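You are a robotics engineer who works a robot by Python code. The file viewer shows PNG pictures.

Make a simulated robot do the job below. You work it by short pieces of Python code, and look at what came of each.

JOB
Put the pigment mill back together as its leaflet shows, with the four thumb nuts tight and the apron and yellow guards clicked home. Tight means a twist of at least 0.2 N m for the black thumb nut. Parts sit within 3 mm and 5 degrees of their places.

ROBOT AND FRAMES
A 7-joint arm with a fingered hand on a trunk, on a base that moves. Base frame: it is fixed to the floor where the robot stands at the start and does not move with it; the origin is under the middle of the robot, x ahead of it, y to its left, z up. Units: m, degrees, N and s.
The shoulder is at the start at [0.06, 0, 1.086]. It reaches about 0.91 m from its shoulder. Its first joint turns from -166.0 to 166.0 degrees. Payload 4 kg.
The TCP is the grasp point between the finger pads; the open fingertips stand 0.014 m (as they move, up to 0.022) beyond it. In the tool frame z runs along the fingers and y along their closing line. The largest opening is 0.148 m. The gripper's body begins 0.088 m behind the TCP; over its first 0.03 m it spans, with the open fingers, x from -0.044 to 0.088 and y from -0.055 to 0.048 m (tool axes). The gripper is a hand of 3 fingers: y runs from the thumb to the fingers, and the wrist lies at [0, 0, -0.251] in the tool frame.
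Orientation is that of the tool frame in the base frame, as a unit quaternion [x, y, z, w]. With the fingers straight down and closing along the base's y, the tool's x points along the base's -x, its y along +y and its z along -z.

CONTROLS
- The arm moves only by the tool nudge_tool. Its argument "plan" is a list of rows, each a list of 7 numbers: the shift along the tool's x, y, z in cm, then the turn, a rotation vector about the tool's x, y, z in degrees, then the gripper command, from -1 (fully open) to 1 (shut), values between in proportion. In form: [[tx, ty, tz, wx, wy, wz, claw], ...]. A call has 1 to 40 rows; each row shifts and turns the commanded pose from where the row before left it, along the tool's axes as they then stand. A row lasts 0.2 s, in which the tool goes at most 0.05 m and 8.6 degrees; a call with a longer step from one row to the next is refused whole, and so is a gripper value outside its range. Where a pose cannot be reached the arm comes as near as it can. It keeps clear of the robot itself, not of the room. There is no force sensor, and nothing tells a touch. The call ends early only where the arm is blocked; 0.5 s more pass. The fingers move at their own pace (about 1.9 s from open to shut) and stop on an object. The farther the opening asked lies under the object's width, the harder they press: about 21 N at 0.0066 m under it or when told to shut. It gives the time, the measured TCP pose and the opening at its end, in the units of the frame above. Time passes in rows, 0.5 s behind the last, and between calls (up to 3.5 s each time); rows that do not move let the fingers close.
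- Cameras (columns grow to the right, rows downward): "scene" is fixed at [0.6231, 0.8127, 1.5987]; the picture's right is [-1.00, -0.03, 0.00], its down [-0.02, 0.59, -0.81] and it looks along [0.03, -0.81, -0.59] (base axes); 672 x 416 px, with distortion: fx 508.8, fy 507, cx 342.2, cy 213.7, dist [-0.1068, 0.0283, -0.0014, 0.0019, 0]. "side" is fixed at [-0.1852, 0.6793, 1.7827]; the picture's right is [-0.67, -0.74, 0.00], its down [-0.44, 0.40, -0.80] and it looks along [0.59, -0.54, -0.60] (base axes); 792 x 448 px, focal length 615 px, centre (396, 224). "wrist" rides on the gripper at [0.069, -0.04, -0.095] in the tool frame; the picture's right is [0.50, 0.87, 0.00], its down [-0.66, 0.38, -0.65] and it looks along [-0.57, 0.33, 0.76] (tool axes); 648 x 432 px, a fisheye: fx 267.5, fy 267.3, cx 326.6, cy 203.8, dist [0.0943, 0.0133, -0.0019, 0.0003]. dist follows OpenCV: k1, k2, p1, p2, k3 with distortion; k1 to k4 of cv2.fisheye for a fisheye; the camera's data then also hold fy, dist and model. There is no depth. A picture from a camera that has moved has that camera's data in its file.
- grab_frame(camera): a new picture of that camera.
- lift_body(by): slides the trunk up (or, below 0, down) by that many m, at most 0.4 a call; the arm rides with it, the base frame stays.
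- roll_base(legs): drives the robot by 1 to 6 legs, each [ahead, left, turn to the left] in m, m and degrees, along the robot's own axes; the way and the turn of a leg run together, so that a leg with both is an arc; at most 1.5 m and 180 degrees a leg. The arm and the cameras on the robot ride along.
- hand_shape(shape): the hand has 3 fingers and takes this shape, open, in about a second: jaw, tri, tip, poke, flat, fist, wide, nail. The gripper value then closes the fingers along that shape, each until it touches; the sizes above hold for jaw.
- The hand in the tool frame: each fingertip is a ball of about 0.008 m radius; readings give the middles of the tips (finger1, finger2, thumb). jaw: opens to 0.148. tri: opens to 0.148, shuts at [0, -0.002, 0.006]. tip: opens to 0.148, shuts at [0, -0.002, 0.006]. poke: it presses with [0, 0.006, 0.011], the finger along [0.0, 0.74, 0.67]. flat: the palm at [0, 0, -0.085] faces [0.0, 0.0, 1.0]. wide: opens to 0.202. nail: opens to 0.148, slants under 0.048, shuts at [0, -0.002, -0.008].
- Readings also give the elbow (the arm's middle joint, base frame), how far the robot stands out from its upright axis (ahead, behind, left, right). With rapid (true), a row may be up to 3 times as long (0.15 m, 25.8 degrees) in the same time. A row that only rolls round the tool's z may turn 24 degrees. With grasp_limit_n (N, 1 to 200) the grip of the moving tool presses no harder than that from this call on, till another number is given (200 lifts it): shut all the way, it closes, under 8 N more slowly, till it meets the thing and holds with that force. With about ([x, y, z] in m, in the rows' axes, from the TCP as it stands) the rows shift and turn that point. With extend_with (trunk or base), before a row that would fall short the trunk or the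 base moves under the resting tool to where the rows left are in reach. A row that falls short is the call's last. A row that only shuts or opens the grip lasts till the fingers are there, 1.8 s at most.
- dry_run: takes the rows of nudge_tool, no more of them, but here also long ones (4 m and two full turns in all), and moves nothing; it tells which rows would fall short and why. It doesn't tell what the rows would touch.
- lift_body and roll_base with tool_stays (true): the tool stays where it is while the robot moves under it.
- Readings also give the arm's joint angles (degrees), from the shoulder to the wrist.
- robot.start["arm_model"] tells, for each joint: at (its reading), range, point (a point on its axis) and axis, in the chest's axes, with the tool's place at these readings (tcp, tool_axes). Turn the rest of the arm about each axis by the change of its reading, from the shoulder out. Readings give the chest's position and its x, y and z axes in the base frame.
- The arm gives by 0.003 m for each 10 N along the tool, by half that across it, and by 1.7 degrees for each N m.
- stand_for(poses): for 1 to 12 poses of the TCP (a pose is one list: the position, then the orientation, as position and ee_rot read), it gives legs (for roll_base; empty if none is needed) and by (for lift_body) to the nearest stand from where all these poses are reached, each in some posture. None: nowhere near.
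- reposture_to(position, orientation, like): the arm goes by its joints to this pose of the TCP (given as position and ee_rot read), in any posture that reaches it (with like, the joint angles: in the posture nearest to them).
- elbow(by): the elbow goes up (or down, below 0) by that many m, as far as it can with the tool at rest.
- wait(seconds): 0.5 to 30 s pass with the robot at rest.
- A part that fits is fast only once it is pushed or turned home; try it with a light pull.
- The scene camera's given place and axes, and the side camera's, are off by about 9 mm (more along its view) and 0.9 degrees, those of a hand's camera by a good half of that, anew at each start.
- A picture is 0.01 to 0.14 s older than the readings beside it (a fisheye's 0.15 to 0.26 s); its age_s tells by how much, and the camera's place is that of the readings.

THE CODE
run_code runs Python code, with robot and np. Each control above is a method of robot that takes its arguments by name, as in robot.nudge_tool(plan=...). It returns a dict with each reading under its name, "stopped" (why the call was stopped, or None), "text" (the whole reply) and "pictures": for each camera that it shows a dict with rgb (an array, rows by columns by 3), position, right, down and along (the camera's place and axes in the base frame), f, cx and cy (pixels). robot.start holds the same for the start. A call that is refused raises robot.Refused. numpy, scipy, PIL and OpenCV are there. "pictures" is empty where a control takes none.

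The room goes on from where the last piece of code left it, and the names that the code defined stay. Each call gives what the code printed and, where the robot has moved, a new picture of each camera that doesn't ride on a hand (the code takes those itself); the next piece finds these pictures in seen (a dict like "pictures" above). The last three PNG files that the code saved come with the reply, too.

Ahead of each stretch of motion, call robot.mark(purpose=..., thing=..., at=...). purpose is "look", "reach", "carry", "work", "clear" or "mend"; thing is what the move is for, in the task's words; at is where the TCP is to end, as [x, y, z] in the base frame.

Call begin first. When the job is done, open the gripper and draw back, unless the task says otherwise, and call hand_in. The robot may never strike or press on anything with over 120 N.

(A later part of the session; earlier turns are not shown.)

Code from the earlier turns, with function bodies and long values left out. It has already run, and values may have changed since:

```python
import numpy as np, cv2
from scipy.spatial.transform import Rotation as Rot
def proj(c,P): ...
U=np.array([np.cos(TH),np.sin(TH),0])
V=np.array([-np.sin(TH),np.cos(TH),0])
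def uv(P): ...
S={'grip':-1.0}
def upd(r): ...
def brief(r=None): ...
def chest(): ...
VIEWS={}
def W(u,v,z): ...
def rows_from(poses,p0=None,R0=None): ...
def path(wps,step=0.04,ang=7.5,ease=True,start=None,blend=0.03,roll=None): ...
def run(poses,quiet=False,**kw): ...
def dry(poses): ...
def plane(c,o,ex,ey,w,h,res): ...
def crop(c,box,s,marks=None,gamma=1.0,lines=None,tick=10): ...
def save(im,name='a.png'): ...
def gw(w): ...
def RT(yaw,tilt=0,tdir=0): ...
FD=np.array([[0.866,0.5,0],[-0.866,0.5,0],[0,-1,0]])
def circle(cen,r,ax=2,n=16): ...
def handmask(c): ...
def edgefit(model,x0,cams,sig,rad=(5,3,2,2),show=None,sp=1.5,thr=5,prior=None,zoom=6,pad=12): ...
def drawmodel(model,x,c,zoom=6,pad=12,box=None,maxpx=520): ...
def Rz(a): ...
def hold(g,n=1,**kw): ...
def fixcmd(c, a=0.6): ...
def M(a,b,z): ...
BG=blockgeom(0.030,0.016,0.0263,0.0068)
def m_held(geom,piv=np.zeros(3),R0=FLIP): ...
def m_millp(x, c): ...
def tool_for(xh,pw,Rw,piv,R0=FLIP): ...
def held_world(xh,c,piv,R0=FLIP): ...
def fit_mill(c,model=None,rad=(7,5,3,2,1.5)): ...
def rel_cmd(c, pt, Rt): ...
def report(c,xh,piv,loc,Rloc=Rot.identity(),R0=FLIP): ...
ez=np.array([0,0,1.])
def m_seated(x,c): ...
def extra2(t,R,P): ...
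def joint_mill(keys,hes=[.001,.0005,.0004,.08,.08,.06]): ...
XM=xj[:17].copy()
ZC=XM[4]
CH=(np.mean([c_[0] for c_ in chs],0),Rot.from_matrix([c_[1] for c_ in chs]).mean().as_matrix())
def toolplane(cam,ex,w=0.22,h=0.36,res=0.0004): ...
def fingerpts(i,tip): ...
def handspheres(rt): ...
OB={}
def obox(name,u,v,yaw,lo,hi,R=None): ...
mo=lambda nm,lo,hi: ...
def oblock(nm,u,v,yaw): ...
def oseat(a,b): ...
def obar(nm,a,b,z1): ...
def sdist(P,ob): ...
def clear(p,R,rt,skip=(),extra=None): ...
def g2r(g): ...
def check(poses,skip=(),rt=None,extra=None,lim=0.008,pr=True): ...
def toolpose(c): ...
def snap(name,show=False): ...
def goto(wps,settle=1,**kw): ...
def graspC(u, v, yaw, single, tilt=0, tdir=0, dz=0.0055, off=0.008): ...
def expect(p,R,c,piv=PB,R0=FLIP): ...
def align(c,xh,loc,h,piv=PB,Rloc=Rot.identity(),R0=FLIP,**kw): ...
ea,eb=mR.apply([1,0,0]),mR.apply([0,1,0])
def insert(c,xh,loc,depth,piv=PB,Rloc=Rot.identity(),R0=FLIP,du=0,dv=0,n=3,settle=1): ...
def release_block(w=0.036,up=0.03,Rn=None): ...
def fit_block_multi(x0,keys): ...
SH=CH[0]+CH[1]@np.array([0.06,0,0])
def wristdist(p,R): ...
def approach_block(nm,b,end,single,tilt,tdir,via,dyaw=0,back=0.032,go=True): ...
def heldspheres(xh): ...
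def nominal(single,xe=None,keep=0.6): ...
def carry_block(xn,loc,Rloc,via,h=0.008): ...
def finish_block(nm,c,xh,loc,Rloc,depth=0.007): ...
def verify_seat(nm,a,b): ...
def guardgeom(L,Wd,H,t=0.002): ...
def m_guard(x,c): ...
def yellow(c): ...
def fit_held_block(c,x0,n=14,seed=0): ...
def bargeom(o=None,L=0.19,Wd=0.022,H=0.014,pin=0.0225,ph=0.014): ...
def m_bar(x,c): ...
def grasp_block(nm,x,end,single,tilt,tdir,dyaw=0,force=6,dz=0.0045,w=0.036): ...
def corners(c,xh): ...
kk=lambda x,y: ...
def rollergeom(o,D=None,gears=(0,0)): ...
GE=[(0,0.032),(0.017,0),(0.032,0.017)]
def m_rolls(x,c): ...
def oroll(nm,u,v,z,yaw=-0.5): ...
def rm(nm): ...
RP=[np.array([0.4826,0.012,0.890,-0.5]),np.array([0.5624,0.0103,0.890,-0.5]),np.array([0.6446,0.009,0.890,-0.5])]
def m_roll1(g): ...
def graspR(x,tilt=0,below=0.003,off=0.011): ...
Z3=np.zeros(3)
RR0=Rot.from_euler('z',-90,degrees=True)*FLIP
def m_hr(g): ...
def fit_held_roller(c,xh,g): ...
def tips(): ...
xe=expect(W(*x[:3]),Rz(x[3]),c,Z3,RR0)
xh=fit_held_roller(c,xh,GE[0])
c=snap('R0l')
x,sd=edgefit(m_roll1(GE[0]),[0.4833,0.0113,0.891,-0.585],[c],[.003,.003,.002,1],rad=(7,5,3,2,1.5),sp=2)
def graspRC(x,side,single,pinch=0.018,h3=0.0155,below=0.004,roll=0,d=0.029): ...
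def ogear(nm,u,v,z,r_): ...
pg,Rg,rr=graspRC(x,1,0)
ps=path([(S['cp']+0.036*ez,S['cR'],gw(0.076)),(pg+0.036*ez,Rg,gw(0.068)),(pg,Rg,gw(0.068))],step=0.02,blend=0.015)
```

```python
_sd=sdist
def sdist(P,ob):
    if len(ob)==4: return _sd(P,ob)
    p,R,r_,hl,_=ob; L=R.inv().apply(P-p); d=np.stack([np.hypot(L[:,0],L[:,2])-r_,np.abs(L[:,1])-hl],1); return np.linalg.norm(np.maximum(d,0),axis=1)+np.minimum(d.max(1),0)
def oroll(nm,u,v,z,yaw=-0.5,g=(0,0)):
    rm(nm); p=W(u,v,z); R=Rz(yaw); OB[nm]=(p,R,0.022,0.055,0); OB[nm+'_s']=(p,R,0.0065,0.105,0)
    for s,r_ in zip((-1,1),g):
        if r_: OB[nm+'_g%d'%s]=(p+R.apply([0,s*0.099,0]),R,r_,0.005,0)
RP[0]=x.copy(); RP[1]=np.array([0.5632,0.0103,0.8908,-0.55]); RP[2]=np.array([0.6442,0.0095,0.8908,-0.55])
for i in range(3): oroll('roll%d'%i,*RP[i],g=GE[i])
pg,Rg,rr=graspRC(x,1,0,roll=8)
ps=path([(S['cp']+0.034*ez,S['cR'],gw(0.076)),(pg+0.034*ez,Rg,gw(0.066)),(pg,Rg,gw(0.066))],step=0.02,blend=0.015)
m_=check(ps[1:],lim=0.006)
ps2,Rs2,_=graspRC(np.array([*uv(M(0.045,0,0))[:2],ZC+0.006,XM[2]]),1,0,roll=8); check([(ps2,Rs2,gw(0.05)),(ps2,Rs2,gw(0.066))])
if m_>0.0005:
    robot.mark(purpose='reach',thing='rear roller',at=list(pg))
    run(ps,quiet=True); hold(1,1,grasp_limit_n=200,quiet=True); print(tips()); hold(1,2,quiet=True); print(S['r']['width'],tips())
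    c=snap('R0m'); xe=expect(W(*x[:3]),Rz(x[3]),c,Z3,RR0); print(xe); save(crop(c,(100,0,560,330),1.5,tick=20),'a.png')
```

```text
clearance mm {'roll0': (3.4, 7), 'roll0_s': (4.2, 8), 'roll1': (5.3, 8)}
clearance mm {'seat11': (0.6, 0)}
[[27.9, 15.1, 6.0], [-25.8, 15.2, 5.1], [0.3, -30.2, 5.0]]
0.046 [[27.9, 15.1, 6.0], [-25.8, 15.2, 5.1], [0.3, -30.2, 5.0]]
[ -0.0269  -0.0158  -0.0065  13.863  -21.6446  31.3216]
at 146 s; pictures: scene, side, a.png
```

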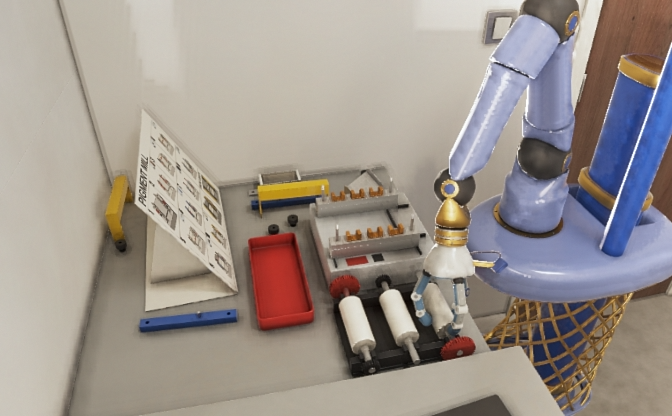

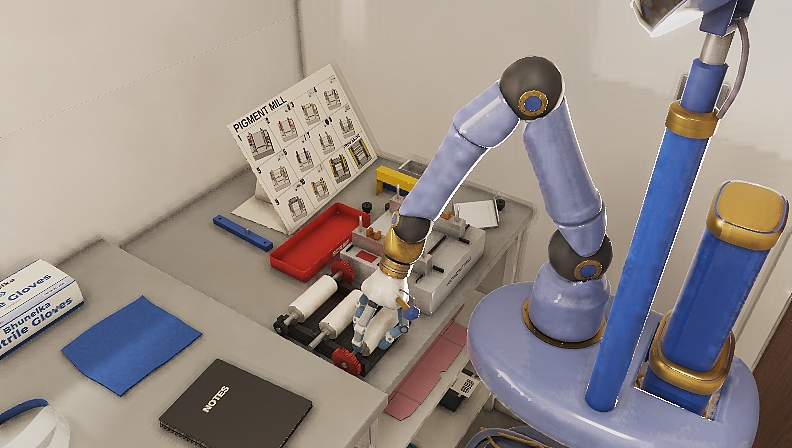

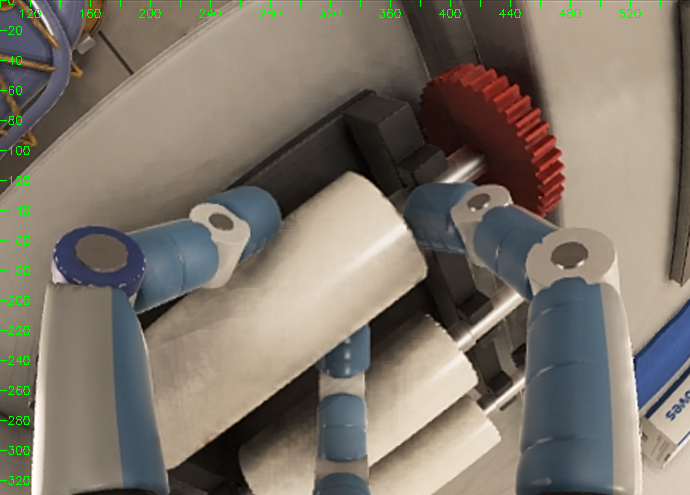

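```python
def set_roller_grip(c,x):
    global RR0
    RR0=c['Rt'].inv()*Rz(x[3]); return expect(W(*x[:3]),Rz(x[3]),c,Z3,RR0)
def m_hr(g): return m_held(lambda o:rollergeom(o,None,g),Z3,RR0)
def fit_held_roller(c,xh,g,rad=(9,6,4,3,2,1.5)):
    c.pop('hm',None); xh,sd=edgefit(m_hr(g),xh,[c],[.004,.004,.004,2,2,2],rad=rad,sp=2); p,R=held_world(xh,c,Z3,RR0)
    print('held',xh[:3]*1000,xh[3:],edgefit.q,'sd',sd[:3]*1000,'world',uv(p),'axis',uv(R.apply([0,1,0]))); return xh
xe=set_roller_grip(c,x); xh=fit_held_roller(c,xe,GE[0]); rm('roll0')
robot.mark(purpose='carry',thing='rear roller',at=list(ps2))
goto([(S['cp']+0.022*ez,S['cR'],1)],step=0.008,settle=2)
c=snap('R0n'); print(tips(),uv(c['P']-c['cp'])*1000); xh=fit_held_roller(c,xh,GE[0]); save(drawmodel(m_hr(GE[0]),xh,c,1.4,box=(50,0,560,330),maxpx=1100),'a.png')
```

```text
held [-28.449  -16.3477  -8.2756] [ 0.077  -0.1199 -0.0112] (110, 0.13983777549724735) sd [0.124  0.1531 0.2754] world [0.4829 0.0092 0.8917] axis [ 0.0121  0.9999 -0.0025]
t 147.1 stop None p [0.4541 0.1703 0.9196] err mm [ 1.1 -0.  -0.9] deg [0.07 0.2  0.13] w 0.0461 q [-37.0, 12.7, -12.3, 137.1, 60.5, 24.2, -60.5] trunk [-0.521, 0.069]
[[26.3, 15.2, 6.2], [-27.3, 14.8, 5.3], [0.2, -31.0, 4.5]] [ 0.6543 -0.4816 -0.326 ]
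held [-28.961  -16.9305  -7.8781] [-0.1269  0.2399  0.2802] (121, 0.12523644920201843) sd [0.126  0.1536 0.2767] world [0.4831 0.0079 0.9137] axis [0.0165 0.9999 0.0037]
at 147 s; pictures: scene, side, a.png
```

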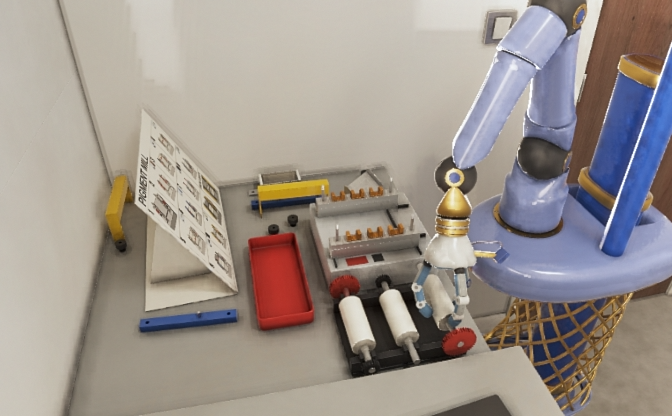

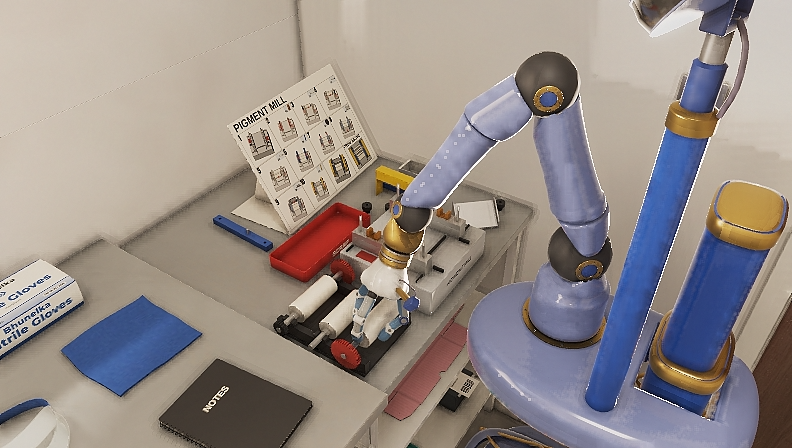

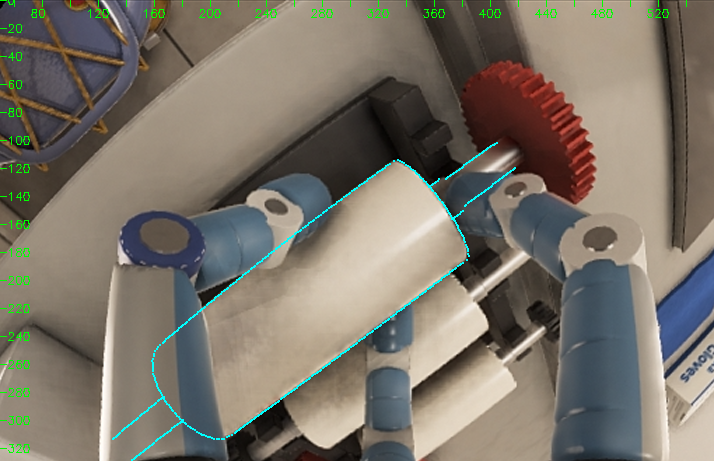

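```python
def silmask(parts,c,grow=2):
    m=np.zeros(c['rgb'].shape[:2],np.uint8)
    for E,Bx,p,R in parts:
        for b in Bx:
            if len(b)==2:
                lo,hi=np.array(b[0],float),np.array(b[1],float); ax=np.argmax(hi-lo); n=max(1,int((hi-lo)[ax]/0.015)); segs=[]
                for i in range(n):
                    l,h=lo.copy(),hi.copy(); l[ax]=lo[ax]+(hi-lo)[ax]*i/n; h[ax]=lo[ax]+(hi-lo)[ax]*(i+1)/n
                    segs.append(np.array([[(l,h)[i_][0],(l,h)[j][1],(l,h)[k][2]] for i_ in(0,1) for j in(0,1) for k in(0,1)]))
            else:
                cen,r_,ax,h0,h1=b; n=max(1,int((h1-h0)/0.015)); hs=np.linspace(h0,h1,n+1); e=np.eye(3)[ax]; ring=np.array([a for a,_ in circle(np.array(cen,float),r_,ax,16)])
                segs=[np.vstack([ring+e*hs[i],ring+e*hs[i+1]]) for i in range(n)]
            for P in segs:
                q=proj(c,R.apply(P)+p)
                if np.abs(q).max()<2000: cv2.fillConvexPoly(m,cv2.convexHull(q.round().astype(np.int32)),1)
    return cv2.dilate(m,np.ones((2*grow+1,2*grow+1)))>0
PLACED={'rollers':[],'bars':[]}
def m_mill2(x,c):
    (E,Bx,p,R),=m_millp(x,c); E=[e for e in E]; o=R.inv().apply(c['position']-p); Bx=list(Bx)
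    E=[e for e in E if not(abs(e[0][2]-ZC)<1e-6 and abs(e[1][2]-ZC)<1e-6 and abs(e[0][0])<0.07 and abs(e[1][0])<0.07)]
    for a in(-1,0,1):
        for b in(-1,1):
            d=np.array([a*XM[12],b*XM[8],ZC-0.0122])
            E+=[(e0+d,e1+d) for e0,e1 in BG[0][:8]]; Bx+=[(np.array(l)+d,np.array(h)+d) for l,h in BG[1]]
    for a,g in PLACED['rollers']:
        d=np.array([a,0,ZR]); E2,B2=rollergeom(o-d,None,g); Bx+=[(b[0]+d,*b[1:]) for b in B2]; E+=[(e0+d,e1+d) for e0,e1 in E2[:2]]
    for b in PLACED['bars']: Bx.append(((-0.094,b-0.0113,ZC+0.014),(0.094,b+0.0113,ZC+0.0285)))
    return [(E,Bx,p,R)]
ZR=ZC+0.006
def fit_mill2(c,parts=(),rad=(6,4,3,2,1.5)):
    c.pop('hm',None); hm=handmask(c); c['hm']=hm&~silmask(parts,c) if len(parts) else hm; out=fit_mill(c,m_mill2,rad); c['hm']=hm; return out
def rollspheres(xh,g):
    R=Rot.from_rotvec(xh[3:],degrees=True)*RR0; ys=list(np.linspace(-0.04,0.04,7))+[-0.1,-0.085,-0.07,0.07,0.085,0.1]; rs=[0.023]*7+[0.007]*6; P=[[0,y,0] for y in ys]
    for s,r_ in zip((-1,1),g):
        if r_:
            for a in np.arange(12)*np.pi/6: P.append([(r_-0.005)*np.cos(a),s*0.099,(r_-0.005)*np.sin(a)]); rs.append(0.0055)
    return R.apply(P)+xh[:3],np.array(rs)
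def look_roller(nm,xh,g,loc):
    c=snap(nm); xh=fit_held_roller(c,xh,g); fit_mill2(c,m_hr(g)(xh,c)); d=report(c,xh,Z3,loc,R0=RR0)
    save(drawmodel(lambda x_,c_:m_mill2(c['xm'],c_)+m_hr(g)(xh,c_),None,c,2,box=(20,0,620,330),maxpx=1200),'a.png'); return c,xh,d
loc=np.array([XM[12],0,ZR]); mp,mR=W(XM[0],XM[1],0),Rz(XM[2])
pt,Rt=tool_for(xh,mp+mR.apply(loc+[0,0,0.019]),mR,Z3,RR0)
ps=path([(S['cp']+0.115*ez+0.015*U,S['cR'],1),(pt+0.055*ez+0.06*V-0.015*U,Rt,1),(pt+0.045*ez,Rt,1),(pt,Rt,1)],step=0.03,blend=0.05)
m_=check(ps[1:],rt=0.031,extra=rollspheres(xh,GE[0])); t=dry(ps)
if m_>0.002 and 'every' in t:
    run(ps+[ps[-1]]*2); print(tips()); c,xh,d=look_roller('R0o',xh,GE[0],loc)
```

```text
clearance mm {'cheekL': (4.5, 13), 'seat1-1': (4.5, 13), 'seat11': (4.5, 13)}
dry: every row is in reach
fingertips at the last pose, as now bent (base frame): [[0.629, -0.006, 0.996], [0.668, -0.039, 0.981], [0.617, -0.053, 0.975]]
t 150.5 stop None p [ 0.6374 -0.035   0.9898] err mm [ 0.2  0.1 -0.2] deg [0.06 0.15 0.03] w 0.0457 q [-13.5, 21.6, -35.8, 111.3, 44.2, 61.2, -77.5] trunk [-0.521, 0.069]
[[24.7, 14.3, 4.9], [-27.3, 14.8, 5.3], [0.2, -31.0, 4.5]]
held [-29.8819 -17.7144  -8.0183] [-0.3121  0.3958  0.426 ] (118, 0.08804066202354227) sd [0.1362 0.1748 0.306 ] world [ 0.6049 -0.2405  0.9832] axis [0.0131 0.9999 0.0068]
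mill [-1.1973 -0.8254] 0.04822298062293351 0.7332109775861787 [ 0.0107 -0.0596] (385, 0.28891773563195855)
part vs seat mm [ 1.26 -0.69 17.76] deg [ 0.38  0.13 -0.17]
at 151 s; pictures: scene, side, a.png
```

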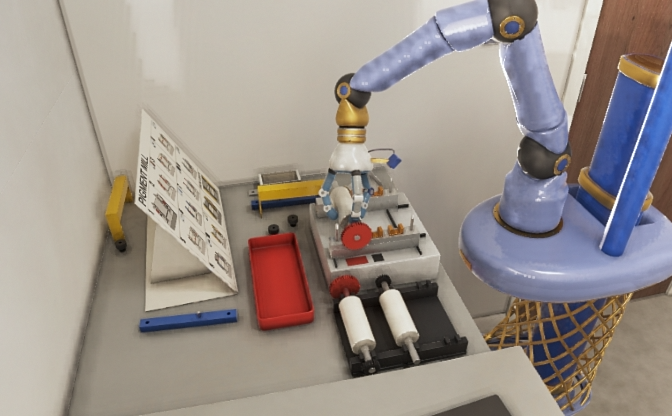

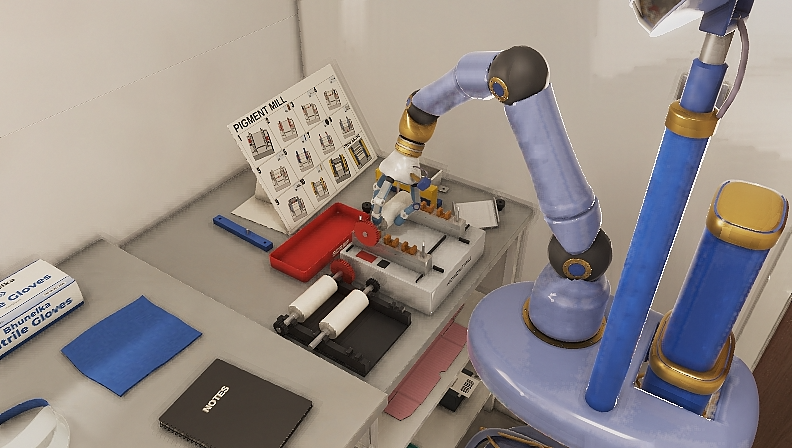

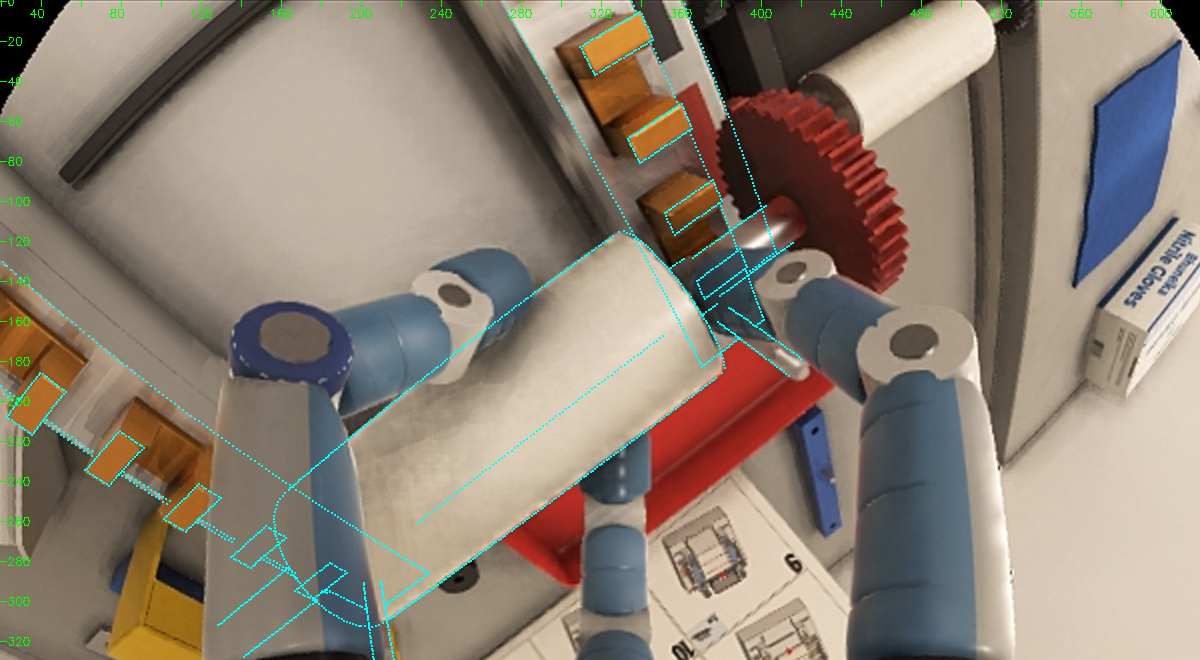

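```python
def lower_roller(c,xh,loc,hs,dv=0,du=0):
    mp,mR=c['mill']; p,R=held_world(xh,c,Z3,RR0)
    a=R.apply([0,1,0]); b=mR.apply([0,1,0]); dR=Rot.from_rotvec(np.cross(a,b))
    pt,Rt=rel_cmd(c,*tool_for(xh,mp+mR.apply(loc+[du,dv,0]),dR*R,Z3,RR0))
    return run([(pt+h*ez,Rt,S['grip']) for h in hs])
lower_roller(c,xh,loc,[0.016,0.012,0.008,0.004,0.0015,0.0005,0.0005,0.0005],dv=0.0003)
c,xh,d=look_roller('R0p',xh,GE[0],loc); print(tips(),uv(c['P']-c['cp'])*1000)
```

```text
t 152.2 stop None p [ 0.6361 -0.0337  0.9777] err mm [0.5 0.7 5.1] deg [1.02 0.08 0.16] w 0.0472 q [-12.3, 22.8, -34.7, 112.3, 46.0, 59.9, -80.1] trunk [-0.521, 0.069]
held [-30.016  -17.7895  -7.7421] [-1.0543  1.068   0.7912] (116, 0.12806552314547878) sd [0.1818 0.2852 0.4567] world [ 0.6043 -0.2392  0.9702] axis [0.0138 0.9994 0.0329]
mill [-0.4019 -0.6362] 0.04849425104314131 -0.057479636411669664 [-0.0236  0.0104] (402, 0.2661377828199308)
part vs seat mm [-0.12  0.38  5.54] deg [ 1.91 -0.37 -0.22]
[[26.0, 14.6, 5.0], [-25.8, 14.7, 6.3], [0.2, -30.1, 4.8]] [ 0.7418 -0.1728  5.0398]
at 152 s; pictures: scene, side, a.png
```

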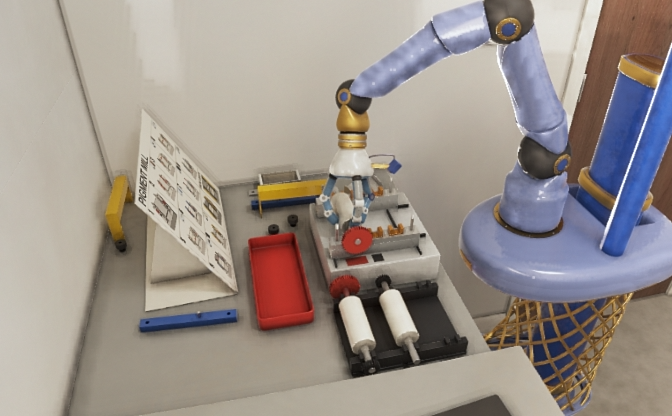

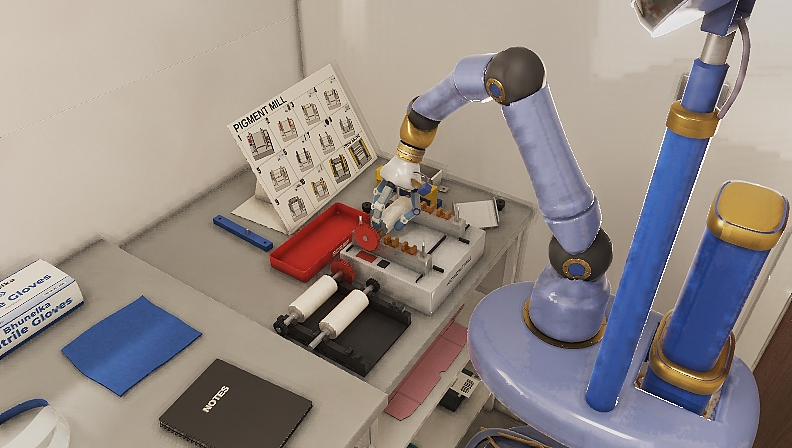

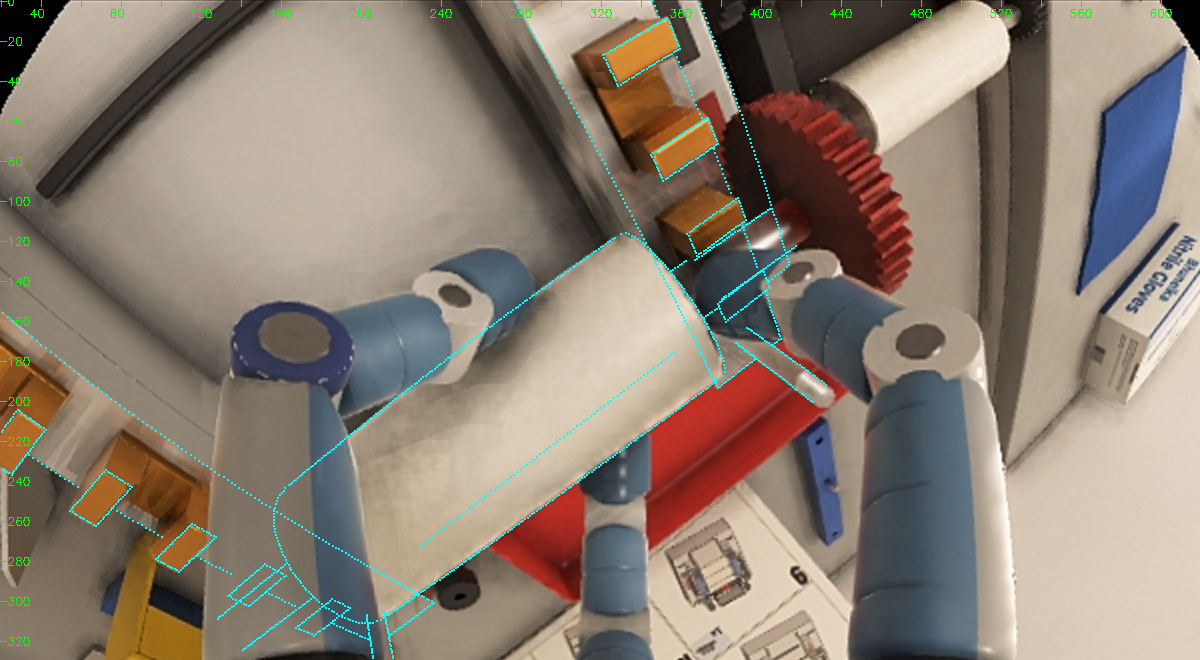

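```python
p0,R0_=S['cp'].copy(),S['cR']; s_=-0.0012*eb
run([(p0+0.005*ez,R0_,1),(p0+0.007*ez+0.5*s_,R0_,1),(p0+0.007*ez+s_,R0_,1),(p0+0.0045*ez+s_,R0_,1),(p0+0.002*ez+s_,R0_,1)]+[(p0+0.001*ez+s_,R0_,1)]*3)
c,xh,d=look_roller('R0q',xh,GE[0],loc); print(tips(),uv(c['P']-c['cp'])*1000)
save(crop(c,(330,80,440,180),7,gamma=0.7),'a.png')
```

```text
t 153.9 stop None p [ 0.6369 -0.0343  0.9771] err mm [1.  1.3 3.5] deg [0.78 0.15 0.21] w 0.047 q [-12.3, 22.8, -34.6, 112.3, 45.7, 59.9, -79.9] trunk [-0.521, 0.069]
held [-30.0936 -17.7045  -7.7269] [-1.1533  1.4059  0.4012] (119, 0.10645543331141623) sd [0.1582 0.2383 0.3888] world [ 0.6045 -0.2401  0.97  ] axis [0.0053 0.9994 0.0344]
mill [-0.456  -0.8002] 0.0888161294974591 -0.13882448634869496 [0.0002 0.0553] (397, 0.23690271745368394)
part vs seat mm [ 0.06 -0.33  5.53] deg [ 1.97 -0.38  0.23]
[[26.0, 14.6, 5.0], [-25.8, 14.7, 6.3], [0.2, -30.1, 4.8]] [0.7594 0.2176 3.793 ]
at 154 s; pictures: scene, side, a.png
```

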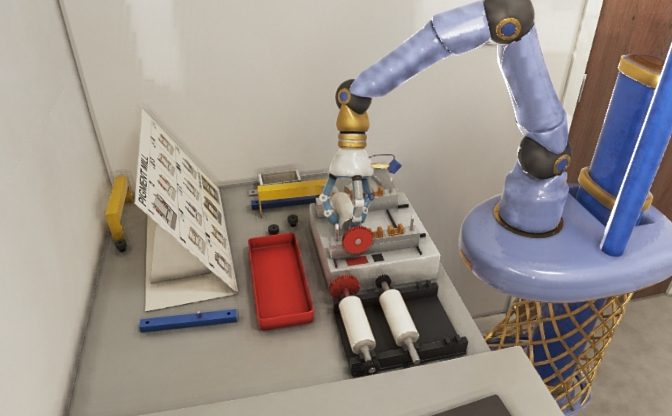

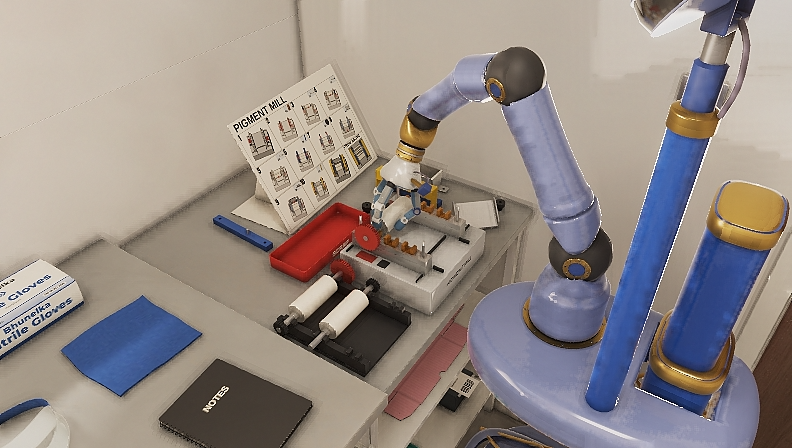

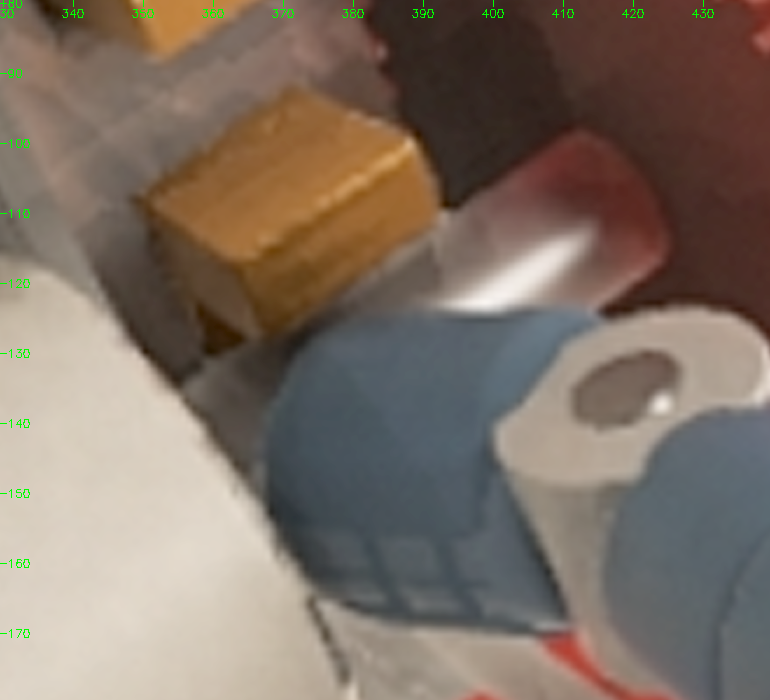

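```python
def partplane(c,p,R,x0,x1,y0,y1,z,res=0.00008,gamma=0.7,step=0.002):
    im=plane(c,p+R.apply([x1,y1,z]),R.apply([0,-1,0]),R.apply([-1,0,0]),y1-y0,x1-x0,res); im=(255*(im/255.)**gamma).astype(np.uint8)
    for y in np.arange(np.ceil(y0/step)*step,y1,step):
        X=int((y1-y)/res); big=abs(y/0.01-round(y/0.01))<1e-3; cv2.line(im,(X,0),(X,14 if big else 7),(0,255,0),1)
        if big: cv2.putText(im,'%d'%round(y*1000),(X-8,27),0,0.4,(0,255,0),1)
    for x_ in np.arange(np.ceil(x0/step)*step,x1,step):
        Y=int((x1-x_)/res); big=abs(x_/0.01-round(x_/0.01))<1e-3; cv2.line(im,(0,Y),(14 if big else 7,Y),(0,255,0),1)
        if big: cv2.putText(im,'%d'%round(x_*1000),(16,Y+4),0,0.4,(0,255,0),1)
    return im
ca=VIEWS['R0l']; xa=RP[0]
cb=VIEWS['R0a']; xb=np.array([0.4843,0.0113,0.891,-0.5849])
mp,mR=c['mill']
save([partplane(ca,W(*xa[:3]),Rz(xa[3]),-0.015,0.015,0.05,0.085,0.0),partplane(cb,W(*xb[:3]),Rz(xb[3]),-0.015,0.015,0.05,0.085,0.0),partplane(c,mp,mR,0.025,0.06,0.055,0.1,ZC+0.0141)],'a.png')
```

```text
at 154 s; pictures: a.png
```

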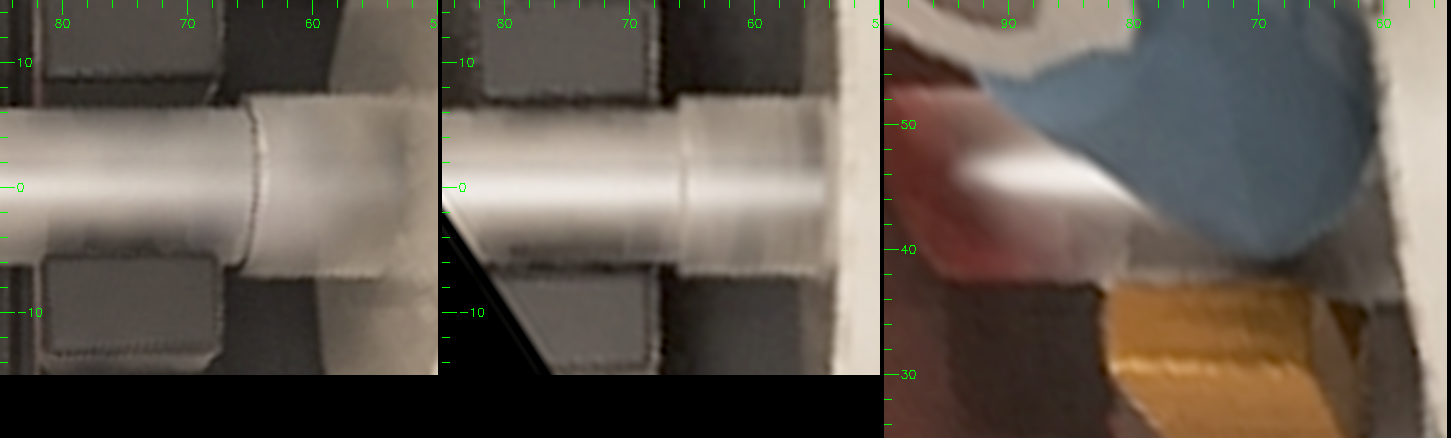

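```python
p0,R0_=S['cp'].copy(),S['cR']; s_=-0.0012*eb
run([(p0+0.005*ez,R0_,1),(p0+0.0065*ez,R0_,1),(p0+0.0065*ez+s_,R0_,1),(p0+0.0065*ez+s_,R0_,1),(p0+0.0045*ez+s_,R0_,1),(p0+0.002*ez+s_,R0_,1)]+[(p0+0.000*ez+s_,R0_,1)]*3)
c,xh,d=look_roller('R0r',xh,GE[0],loc); print(tips(),uv(c['P']-c['cp'])*1000)
mp,mR=c['mill']; save(partplane(c,mp,mR,0.025,0.06,0.055,0.1,ZC+0.0141),'a.png')
```

```text
t 155.8 stop None p [ 0.6363 -0.0358  0.973 ] err mm [ 0.1  0.9 -0.6] deg [0.   0.1  0.13] w 0.0456 q [-12.4, 22.9, -34.5, 112.6, 45.3, 59.0, -79.7] trunk [-0.521, 0.069]
held [-30.1262 -17.59    -8.167 ] [-0.2978  0.3108 -0.065 ] (117, 0.13960886378378198) sd [0.1315 0.1542 0.2782] world [ 0.6042 -0.2412  0.9667] axis [ 0.0009  1.     -0.0037]
mill [-0.4938 -0.6873] 0.0482992608508237 0.007233784726596376 [-0.0219  0.0543] (381, 0.2389100055152636)
part vs seat mm [-0.12 -1.6   2.03] deg [-0.19 -0.24  0.53]
[[25.6, 14.3, 5.3], [-25.8, 14.7, 6.3], [0.5, -31.3, 5.6]] [ 0.5328  0.4786 -0.4441]
at 156 s; pictures: scene, side, a.png
```

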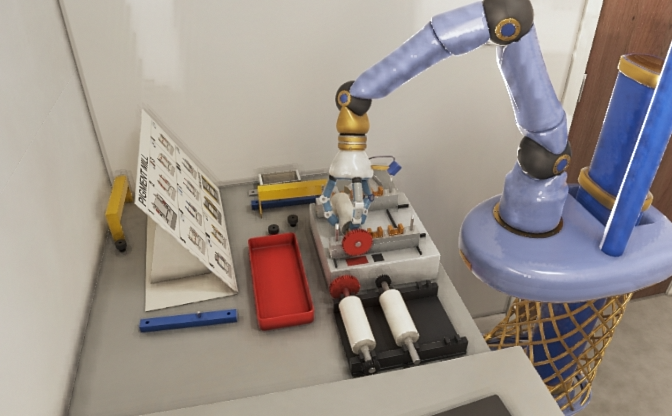

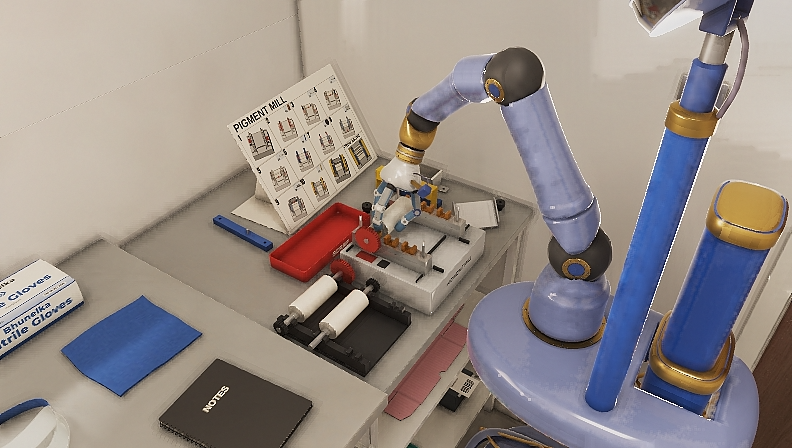

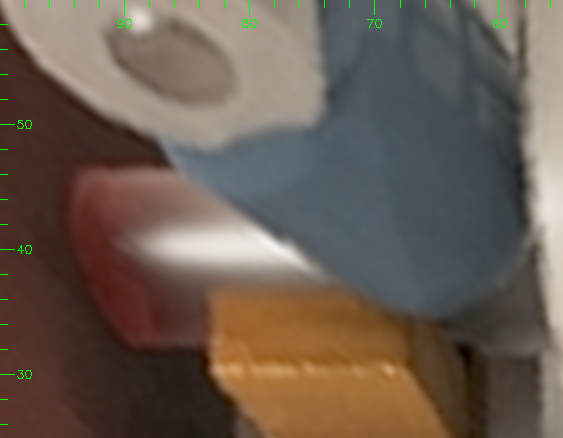

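```python
p0,R0_=S['cp']-0.0018*ez+0.0006*eb,S['cR']
run([(p0,R0_,1),(p0,R0_,1)],quiet=True)
robot.mark(purpose='clear',thing='rear roller',at=list(p0+0.06*ez))
run([(p0,R0_,gw(0.062))]+path([(p0+0.025*ez,R0_,gw(0.066)),(p0+0.06*ez+0.02*V,RT(-50,14,70),gw(0.066))],start=(p0,R0_,gw(0.062)),step=0.02)+[(p0+0.06*ez+0.02*V,RT(-50,14,70),gw(0.066))]*2)
c=snap('R0s'); fixcmd(c); PLACED['rollers']=[(XM[12],GE[0])]; fit_mill2(c)
def seated_roller(c,a,g):
    mp,mR=c['mill']
    def f(x,c_):
        p=mp+mR.apply(x[:3]); R=mR*Rot.from_rotvec([x[3],0,x[4]],degrees=True); return [(*rollergeom(R.inv().apply(c_['position']-p),None,g),p,R)]
    x,sd=edgefit(f,[a,0,ZR,0,0],[c],[.001,.002,.003,1,.5],rad=(5,3,2,1.5),sp=2); print('roller in mill mm',(x[:3]-[a,0,ZC])*1000,x[3:],edgefit.q); return drawmodel(f,x,c,2.5,10,maxpx=700)
save(seated_roller(c,XM[12],GE[0]),'a.png')
oroll('seatR0',*uv(M(XM[12],0,0))[:2],ZR,XM[2],GE[0])
for ro in (20,25,30,35):
  for be in (0.0,-0.003):
    p,R,rr=graspRC(RP[2],-1,2,roll=ro,below=be,h3=0.016); cl=clear(p,R,0.038); cl2=clear(p,R,rr)
    o=[]
    for h in (0.003,0.006,0.009):
        p2,R2,_=graspRC(np.array([*uv(M(0,0,0))[:2],ZR+h,XM[2]]),-1,2,roll=ro,below=be,h3=0.016); c2=clear(p2,R2,rr-0.002); k=min(c2,key=c2.get); o.append((k,round(float(c2[k])*1000,1)))
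    print(ro,be,{k:round(float(v)*1000,1) for k,v in cl.items() if v<0.004},round(cl2['roll1']*1000,1),o)
```

```text
t 159.1 stop None p [ 0.6317 -0.0174  1.0318] err mm [ 1.  -0.5  0. ] deg [ 0.02  0.   -0.06] w 0.0662 q [-23.7, 15.6, -36.2, 107.1, 26.5, 60.7, -64.4] trunk [-0.521, 0.069]
mill [-0.5608 -0.4736] 0.13368062360838084 -0.01996249860798288 [0.0718 0.0925] (615, 0.20608044282948912)
roller in mill mm [ 0.1718 -1.2547  7.3132] [-0.6501  0.363 ] (142, 0.16421153220990814)
20 0.0 {'roll1': -7.5, 'roll2': 1.9, 'roll2_s': 3.6} -5.0 [('seatR0', -7.6), ('seatR0', -5.8), ('seatR0', -3.8)]
20 -0.003 {'roll1': -6.4, 'roll2': 2.0, 'roll2_s': 3.3} -3.5 [('seatR0', -5.1), ('seatR0', -3.2), ('seatR0', -1.1)]
25 0.0 {'roll1': -11.8, 'roll1_s': 3.7, 'roll2': 1.9, 'roll2_s': 3.6} -9.5 [('seatR0', -5.6), ('seatR0', -3.7), ('seatR0', -1.6)]
25 -0.003 {'roll1': -10.7, 'roll2': 2.0, 'roll2_s': 3.3} -8.0 [('seatR0', -2.9), ('seatR0', -0.9), ('seatR0', 1.2)]
30 0.0 {'roll1': -16.5, 'roll1_s': -1.0, 'roll2': 1.9, 'roll2_s': 3.6} -14.4 [('seatR0', -3.4), ('seatR0', -1.4), ('seatR0', 0.7)]
30 -0.003 {'roll1': -15.4, 'roll1_s': 0.1, 'roll2': 2.0, 'roll2_s': 3.3} -12.9 [('seatR0', -0.6), ('seatR0', 1.5), ('seatR0', 3.6)]
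35 0.0 {'roll1': -20.8, 'roll1_s': -5.3, 'roll2': 1.9, 'roll2_s': 3.6} -18.5 [('seatR0', -1.1), ('seatR0', 0.9), ('seatR0', 3.1)]
35 -0.003 {'roll1': -20.5, 'roll1_s': -5.0, 'roll2': 2.0, 'roll2_s': 3.3} -18.3 [('seatR0', 1.8), ('seatR0', 3.8), ('seatR0', 6.0)]
at 159 s; pictures: scene, side, a.png
```

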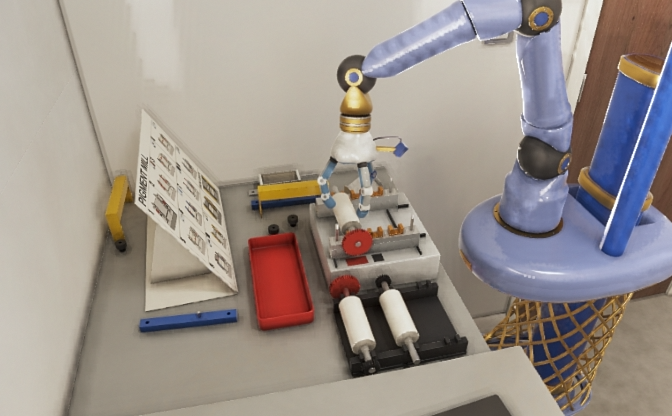

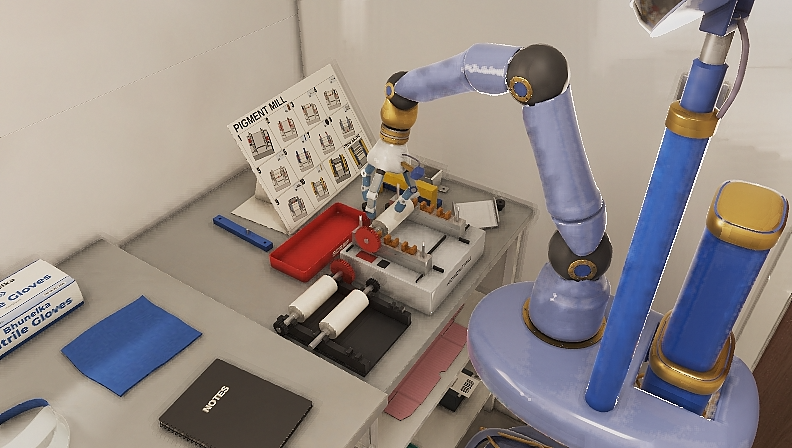

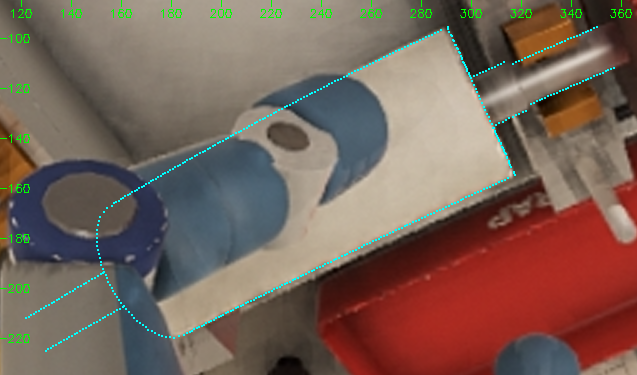

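```python
for a_,nm in ((0,'mid'),(-XM[12],'front')):
  if nm=='front': oroll('seatR1',*uv(M(0,0,0))[:2],ZR,XM[2],GE[2])
  for single in (2,1):
    for ro in (34,40):
      o=[]
      for h in (0.002,0.005):
        p2,R2,rr=graspRC(np.array([*uv(M(a_,0,0))[:2],ZR+0.0007+h,XM[2]]),-1,single,roll=ro,below=0.001,h3=0.017); c2=clear(p2,R2,rr-0.002); o.append({k:round(float(v)*1000,1) for k,v in c2.items() if v<0.003})
      print(nm,single,ro,o,robot.dry_run(plan=rows_from([(p2,R2,0)]))['text'][:70].split('\n')[0])
rm('seatR1')
for single in (2,1):
  for ro in (0,5):
    p,R,rr=graspRC(RP[2],-1,single,roll=ro,below=0.001,h3=0.017); print(single,ro,rr,round(wristdist(p,R),3),end=' '); check([(p,R,gw(0.064))])
```

```text
mid 2 34 [{'seat0-1': 2.4, 'seatR0': -2.7}, {'seatR0': -0.7}] every row is in reach
mid 2 40 [{'seat0-1': 1.6, 'seatR0': 0.1}, {'seatR0': 2.1}] would fall short: row 1 (row 1: joint 4 at its end (1 is at the should
mid 1 34 [{'seat0-1': 2.4, 'seatR0': -2.7}, {'seatR0': -0.7}] every row is in reach
mid 1 40 [{'seat0-1': 1.6, 'seatR0': 0.1}, {'seatR0': 2.1}] would fall short: row 1 (row 1: joint 4 at its end (1 is at the should
front 2 34 [{'seat-1-1': 2.4, 'seatR1': -2.7}, {'seatR1': -0.7}] would fall short: row 1 (row 1: joint 4 at its end (1 is at the should
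front 2 40 [{'studNR': 0.5, 'seat-1-1': 1.6, 'seatR1': 0.1}, {'studNR': 2.0, 'seatR1': 2.1}] would fall short: row 1 (row 1: joint 4 at its end (1 is at the should
front 1 34 [{'studNR': -0.3, 'seat-1-1': 2.4, 'seatR1': -2.7}, {'studNR': 1.0, 'seatR1': -0.7}] would fall short: row 1 (row 1: joint 4 at its end (1 is at the should
front 1 40 [{'studNR': -4.0, 'seat-1-1': 1.6, 'seatR1': 0.1}, {'studNR': -3.0, 'seatR1': 2.1}] would fall short: row 1 (row 1: joint 4 at its end (1 is at the should
2 0 [0.0335 0.0335 0.0306] 0.54 clearance mm {'roll1': (3.2, 0), 'roll2': (3.7, 0), 'roll2_s': (5.3, 0)}
2 5 [0.0335 0.0335 0.0306] 0.522 clearance mm {'roll1': (0.8, 0), 'roll2': (3.7, 0), 'roll2_s': (5.3, 0)}
1 0 [0.0335 0.0306 0.0335] 0.54 clearance mm {'roll2': (3.7, 0), 'roll2_s': (5.3, 0)}
1 5 [0.0335 0.0306 0.0335] 0.522 clearance mm {'roll1': (6.7, 0), 'roll2': (3.7, 0), 'roll2_s': (5.3, 0)}
at 159 s; pictures: scene, side
```

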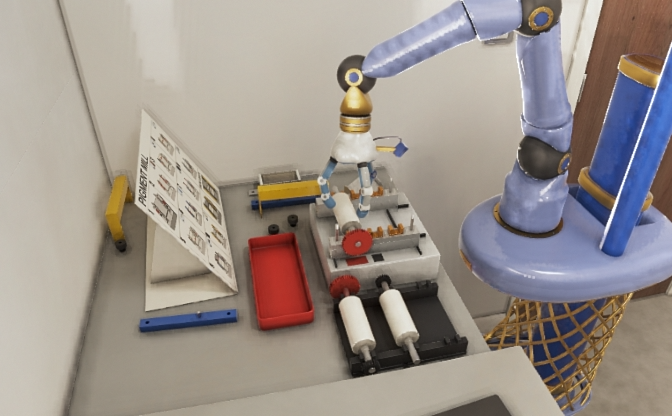

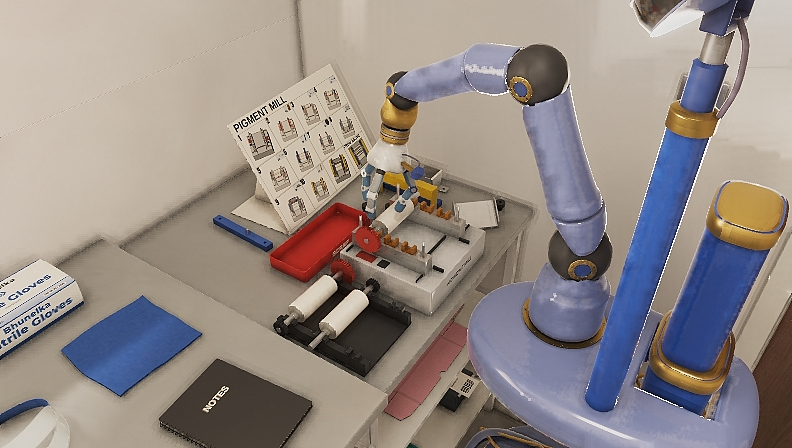

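```python
def lift(by,stay=False):
    global CH,SH
    old=chest()[0][2]; r=upd(robot.lift_body(by=by,tool_stays=stay)); 
    if not stay: S['cp']=S['cp']+by*ez
    CH=(CH[0]+by*ez,CH[1]); SH=CH[0]+CH[1]@np.array([0.06,0,0]); brief(); print(r['chest position'],CH[0])
pg,Rg,rr=graspRC(RP[2],-1,2,roll=0,below=0.002,h3=0.0165)
ps=path([(pg+0.13*ez,Rg,gw(0.066))],step=0.04); check(ps); check([(pg+h*ez,Rg,gw(0.064)) for h in (0.1,0.05,0.03,0.015,0)],lim=0.006); t=dry(ps)
robot.mark(purpose='reach',thing='middle roller',at=list(pg))
if 'every' in t:
    run(ps,quiet=True); lift(-0.085); hold(S['grip'],1,quiet=True); c=snap('R1a'); print(uv(c['P']-c['cp'])*1000); fixcmd(c)
    x,sd=edgefit(m_roll1(GE[2]),RP[2],[c],[.003,.003,.001,1],rad=(7,5,3,2,1.5),sp=2); print(x,edgefit.q); save(drawmodel(m_roll1(GE[2]),x,c,1.4,box=(50,0,600,330),maxpx=1100),'a.png')
```

```text
clearance mm {}
clearance mm {'roll1': (2.8, 4), 'roll2': (3.8, 4), 'roll2_s': (4.8, 4)}
dry: every row is in reach
fingertips at the last pose, as now bent (base frame): [[0.587, 0.16, 1.016], [0.656, 0.178, 1.016], [0.636, 0.114, 1.04]]
t 163.2 stop None p [0.6248 0.153  0.9446] err mm [-1.2  0.8 -0.8] deg [0.09 0.03 0.07] w 0.0662 q [-48.3, 38.1, -30.1, 75.4, -3.0, 79.6, -66.5] trunk [-0.436, 0.154]
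[0.1636, -0.1537, 1.0015] [ 0.1637 -0.153   1.0012]
[-0.9408  1.5646 -0.8591]
[ 0.6433  0.0094  0.8898 -0.5908] (152, 0.10229674677530153)
at 163 s; pictures: scene, side, a.png
```

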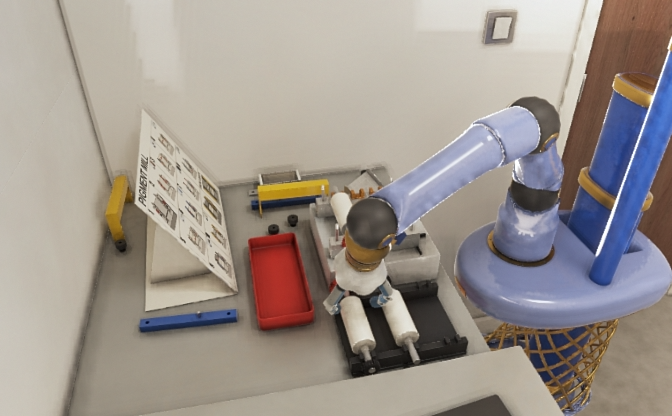

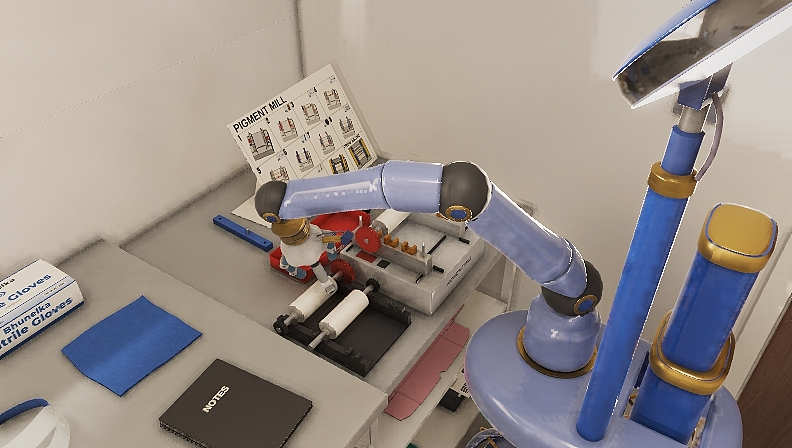

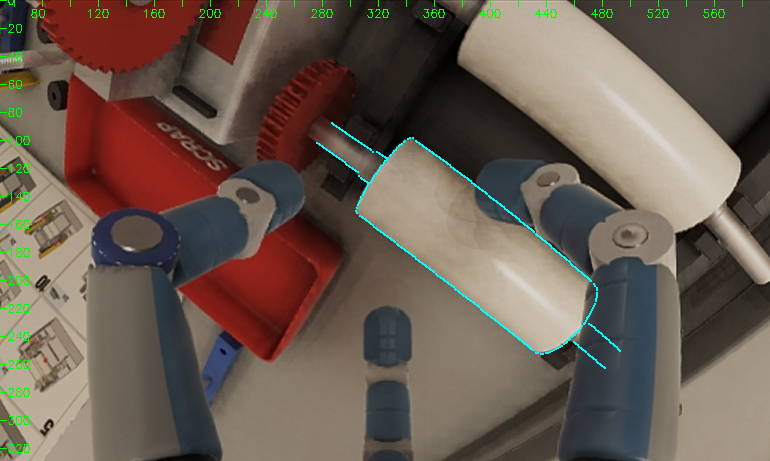

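```python
def grasp_roller(nm,x,g,side,single,roll,pinch=0.018):
    pg,Rg,rr=graspRC(x+[0,0,0.0005,0],side,single,roll=roll,below=0.002,h3=0.0165,pinch=pinch)
    goto([(pg,Rg,gw(0.064))],step=0.018,settle=0,quiet=True); hold(1,1,grasp_limit_n=200,quiet=True); hold(1,1,quiet=True); print(S['r']['width'],tips())
    c=snap(nm+'b'); xe=set_roller_grip(c,x); xh=fit_held_roller(c,xe,g)
    robot.mark(purpose='carry',thing={'R1':'middle roller','R2':'front roller'}[nm],at=list(M(0 if nm=='R1' else -0.045,-0.03,0.975)))
    goto([(S['cp']+0.025*ez,S['cR'],1)],step=0.011,settle=1,quiet=True)
    c=snap(nm+'c'); print(tips()); xh=fit_held_roller(c,xh,g); save(drawmodel(m_hr(g),xh,c,1.2,box=(50,0,600,330),maxpx=1100),'a.png'); return c,xh
c,xh=grasp_roller('R1',x,GE[2],-1,2,-1); rm('roll2')
```

```text
0.0475 [[26.0, 14.3, 5.4], [-27.4, 14.1, 4.9], [0.0, -29.8, 5.1]]
held [-0.1056 31.7131 -5.7201] [-0.0815 -0.0308 -0.0778] (127, 0.11201845881999598) sd [0.1416 0.1172 0.2387] world [0.6441 0.0095 0.8906] axis [0.0089 1.     0.0014]
[[26.1, 16.0, 6.4], [-26.9, 16.8, 5.6], [-0.3, -28.1, 3.9]]
held [-0.0858 34.1979 -3.2688] [ 2.9974 -0.1326 -0.2015] (138, 0.09653310535306167) sd [0.1408 0.113  0.2381] world [0.644  0.0107 0.9128] axis [ 0.0056  0.9981 -0.0613]
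at 168 s; pictures: scene, side, a.png
```

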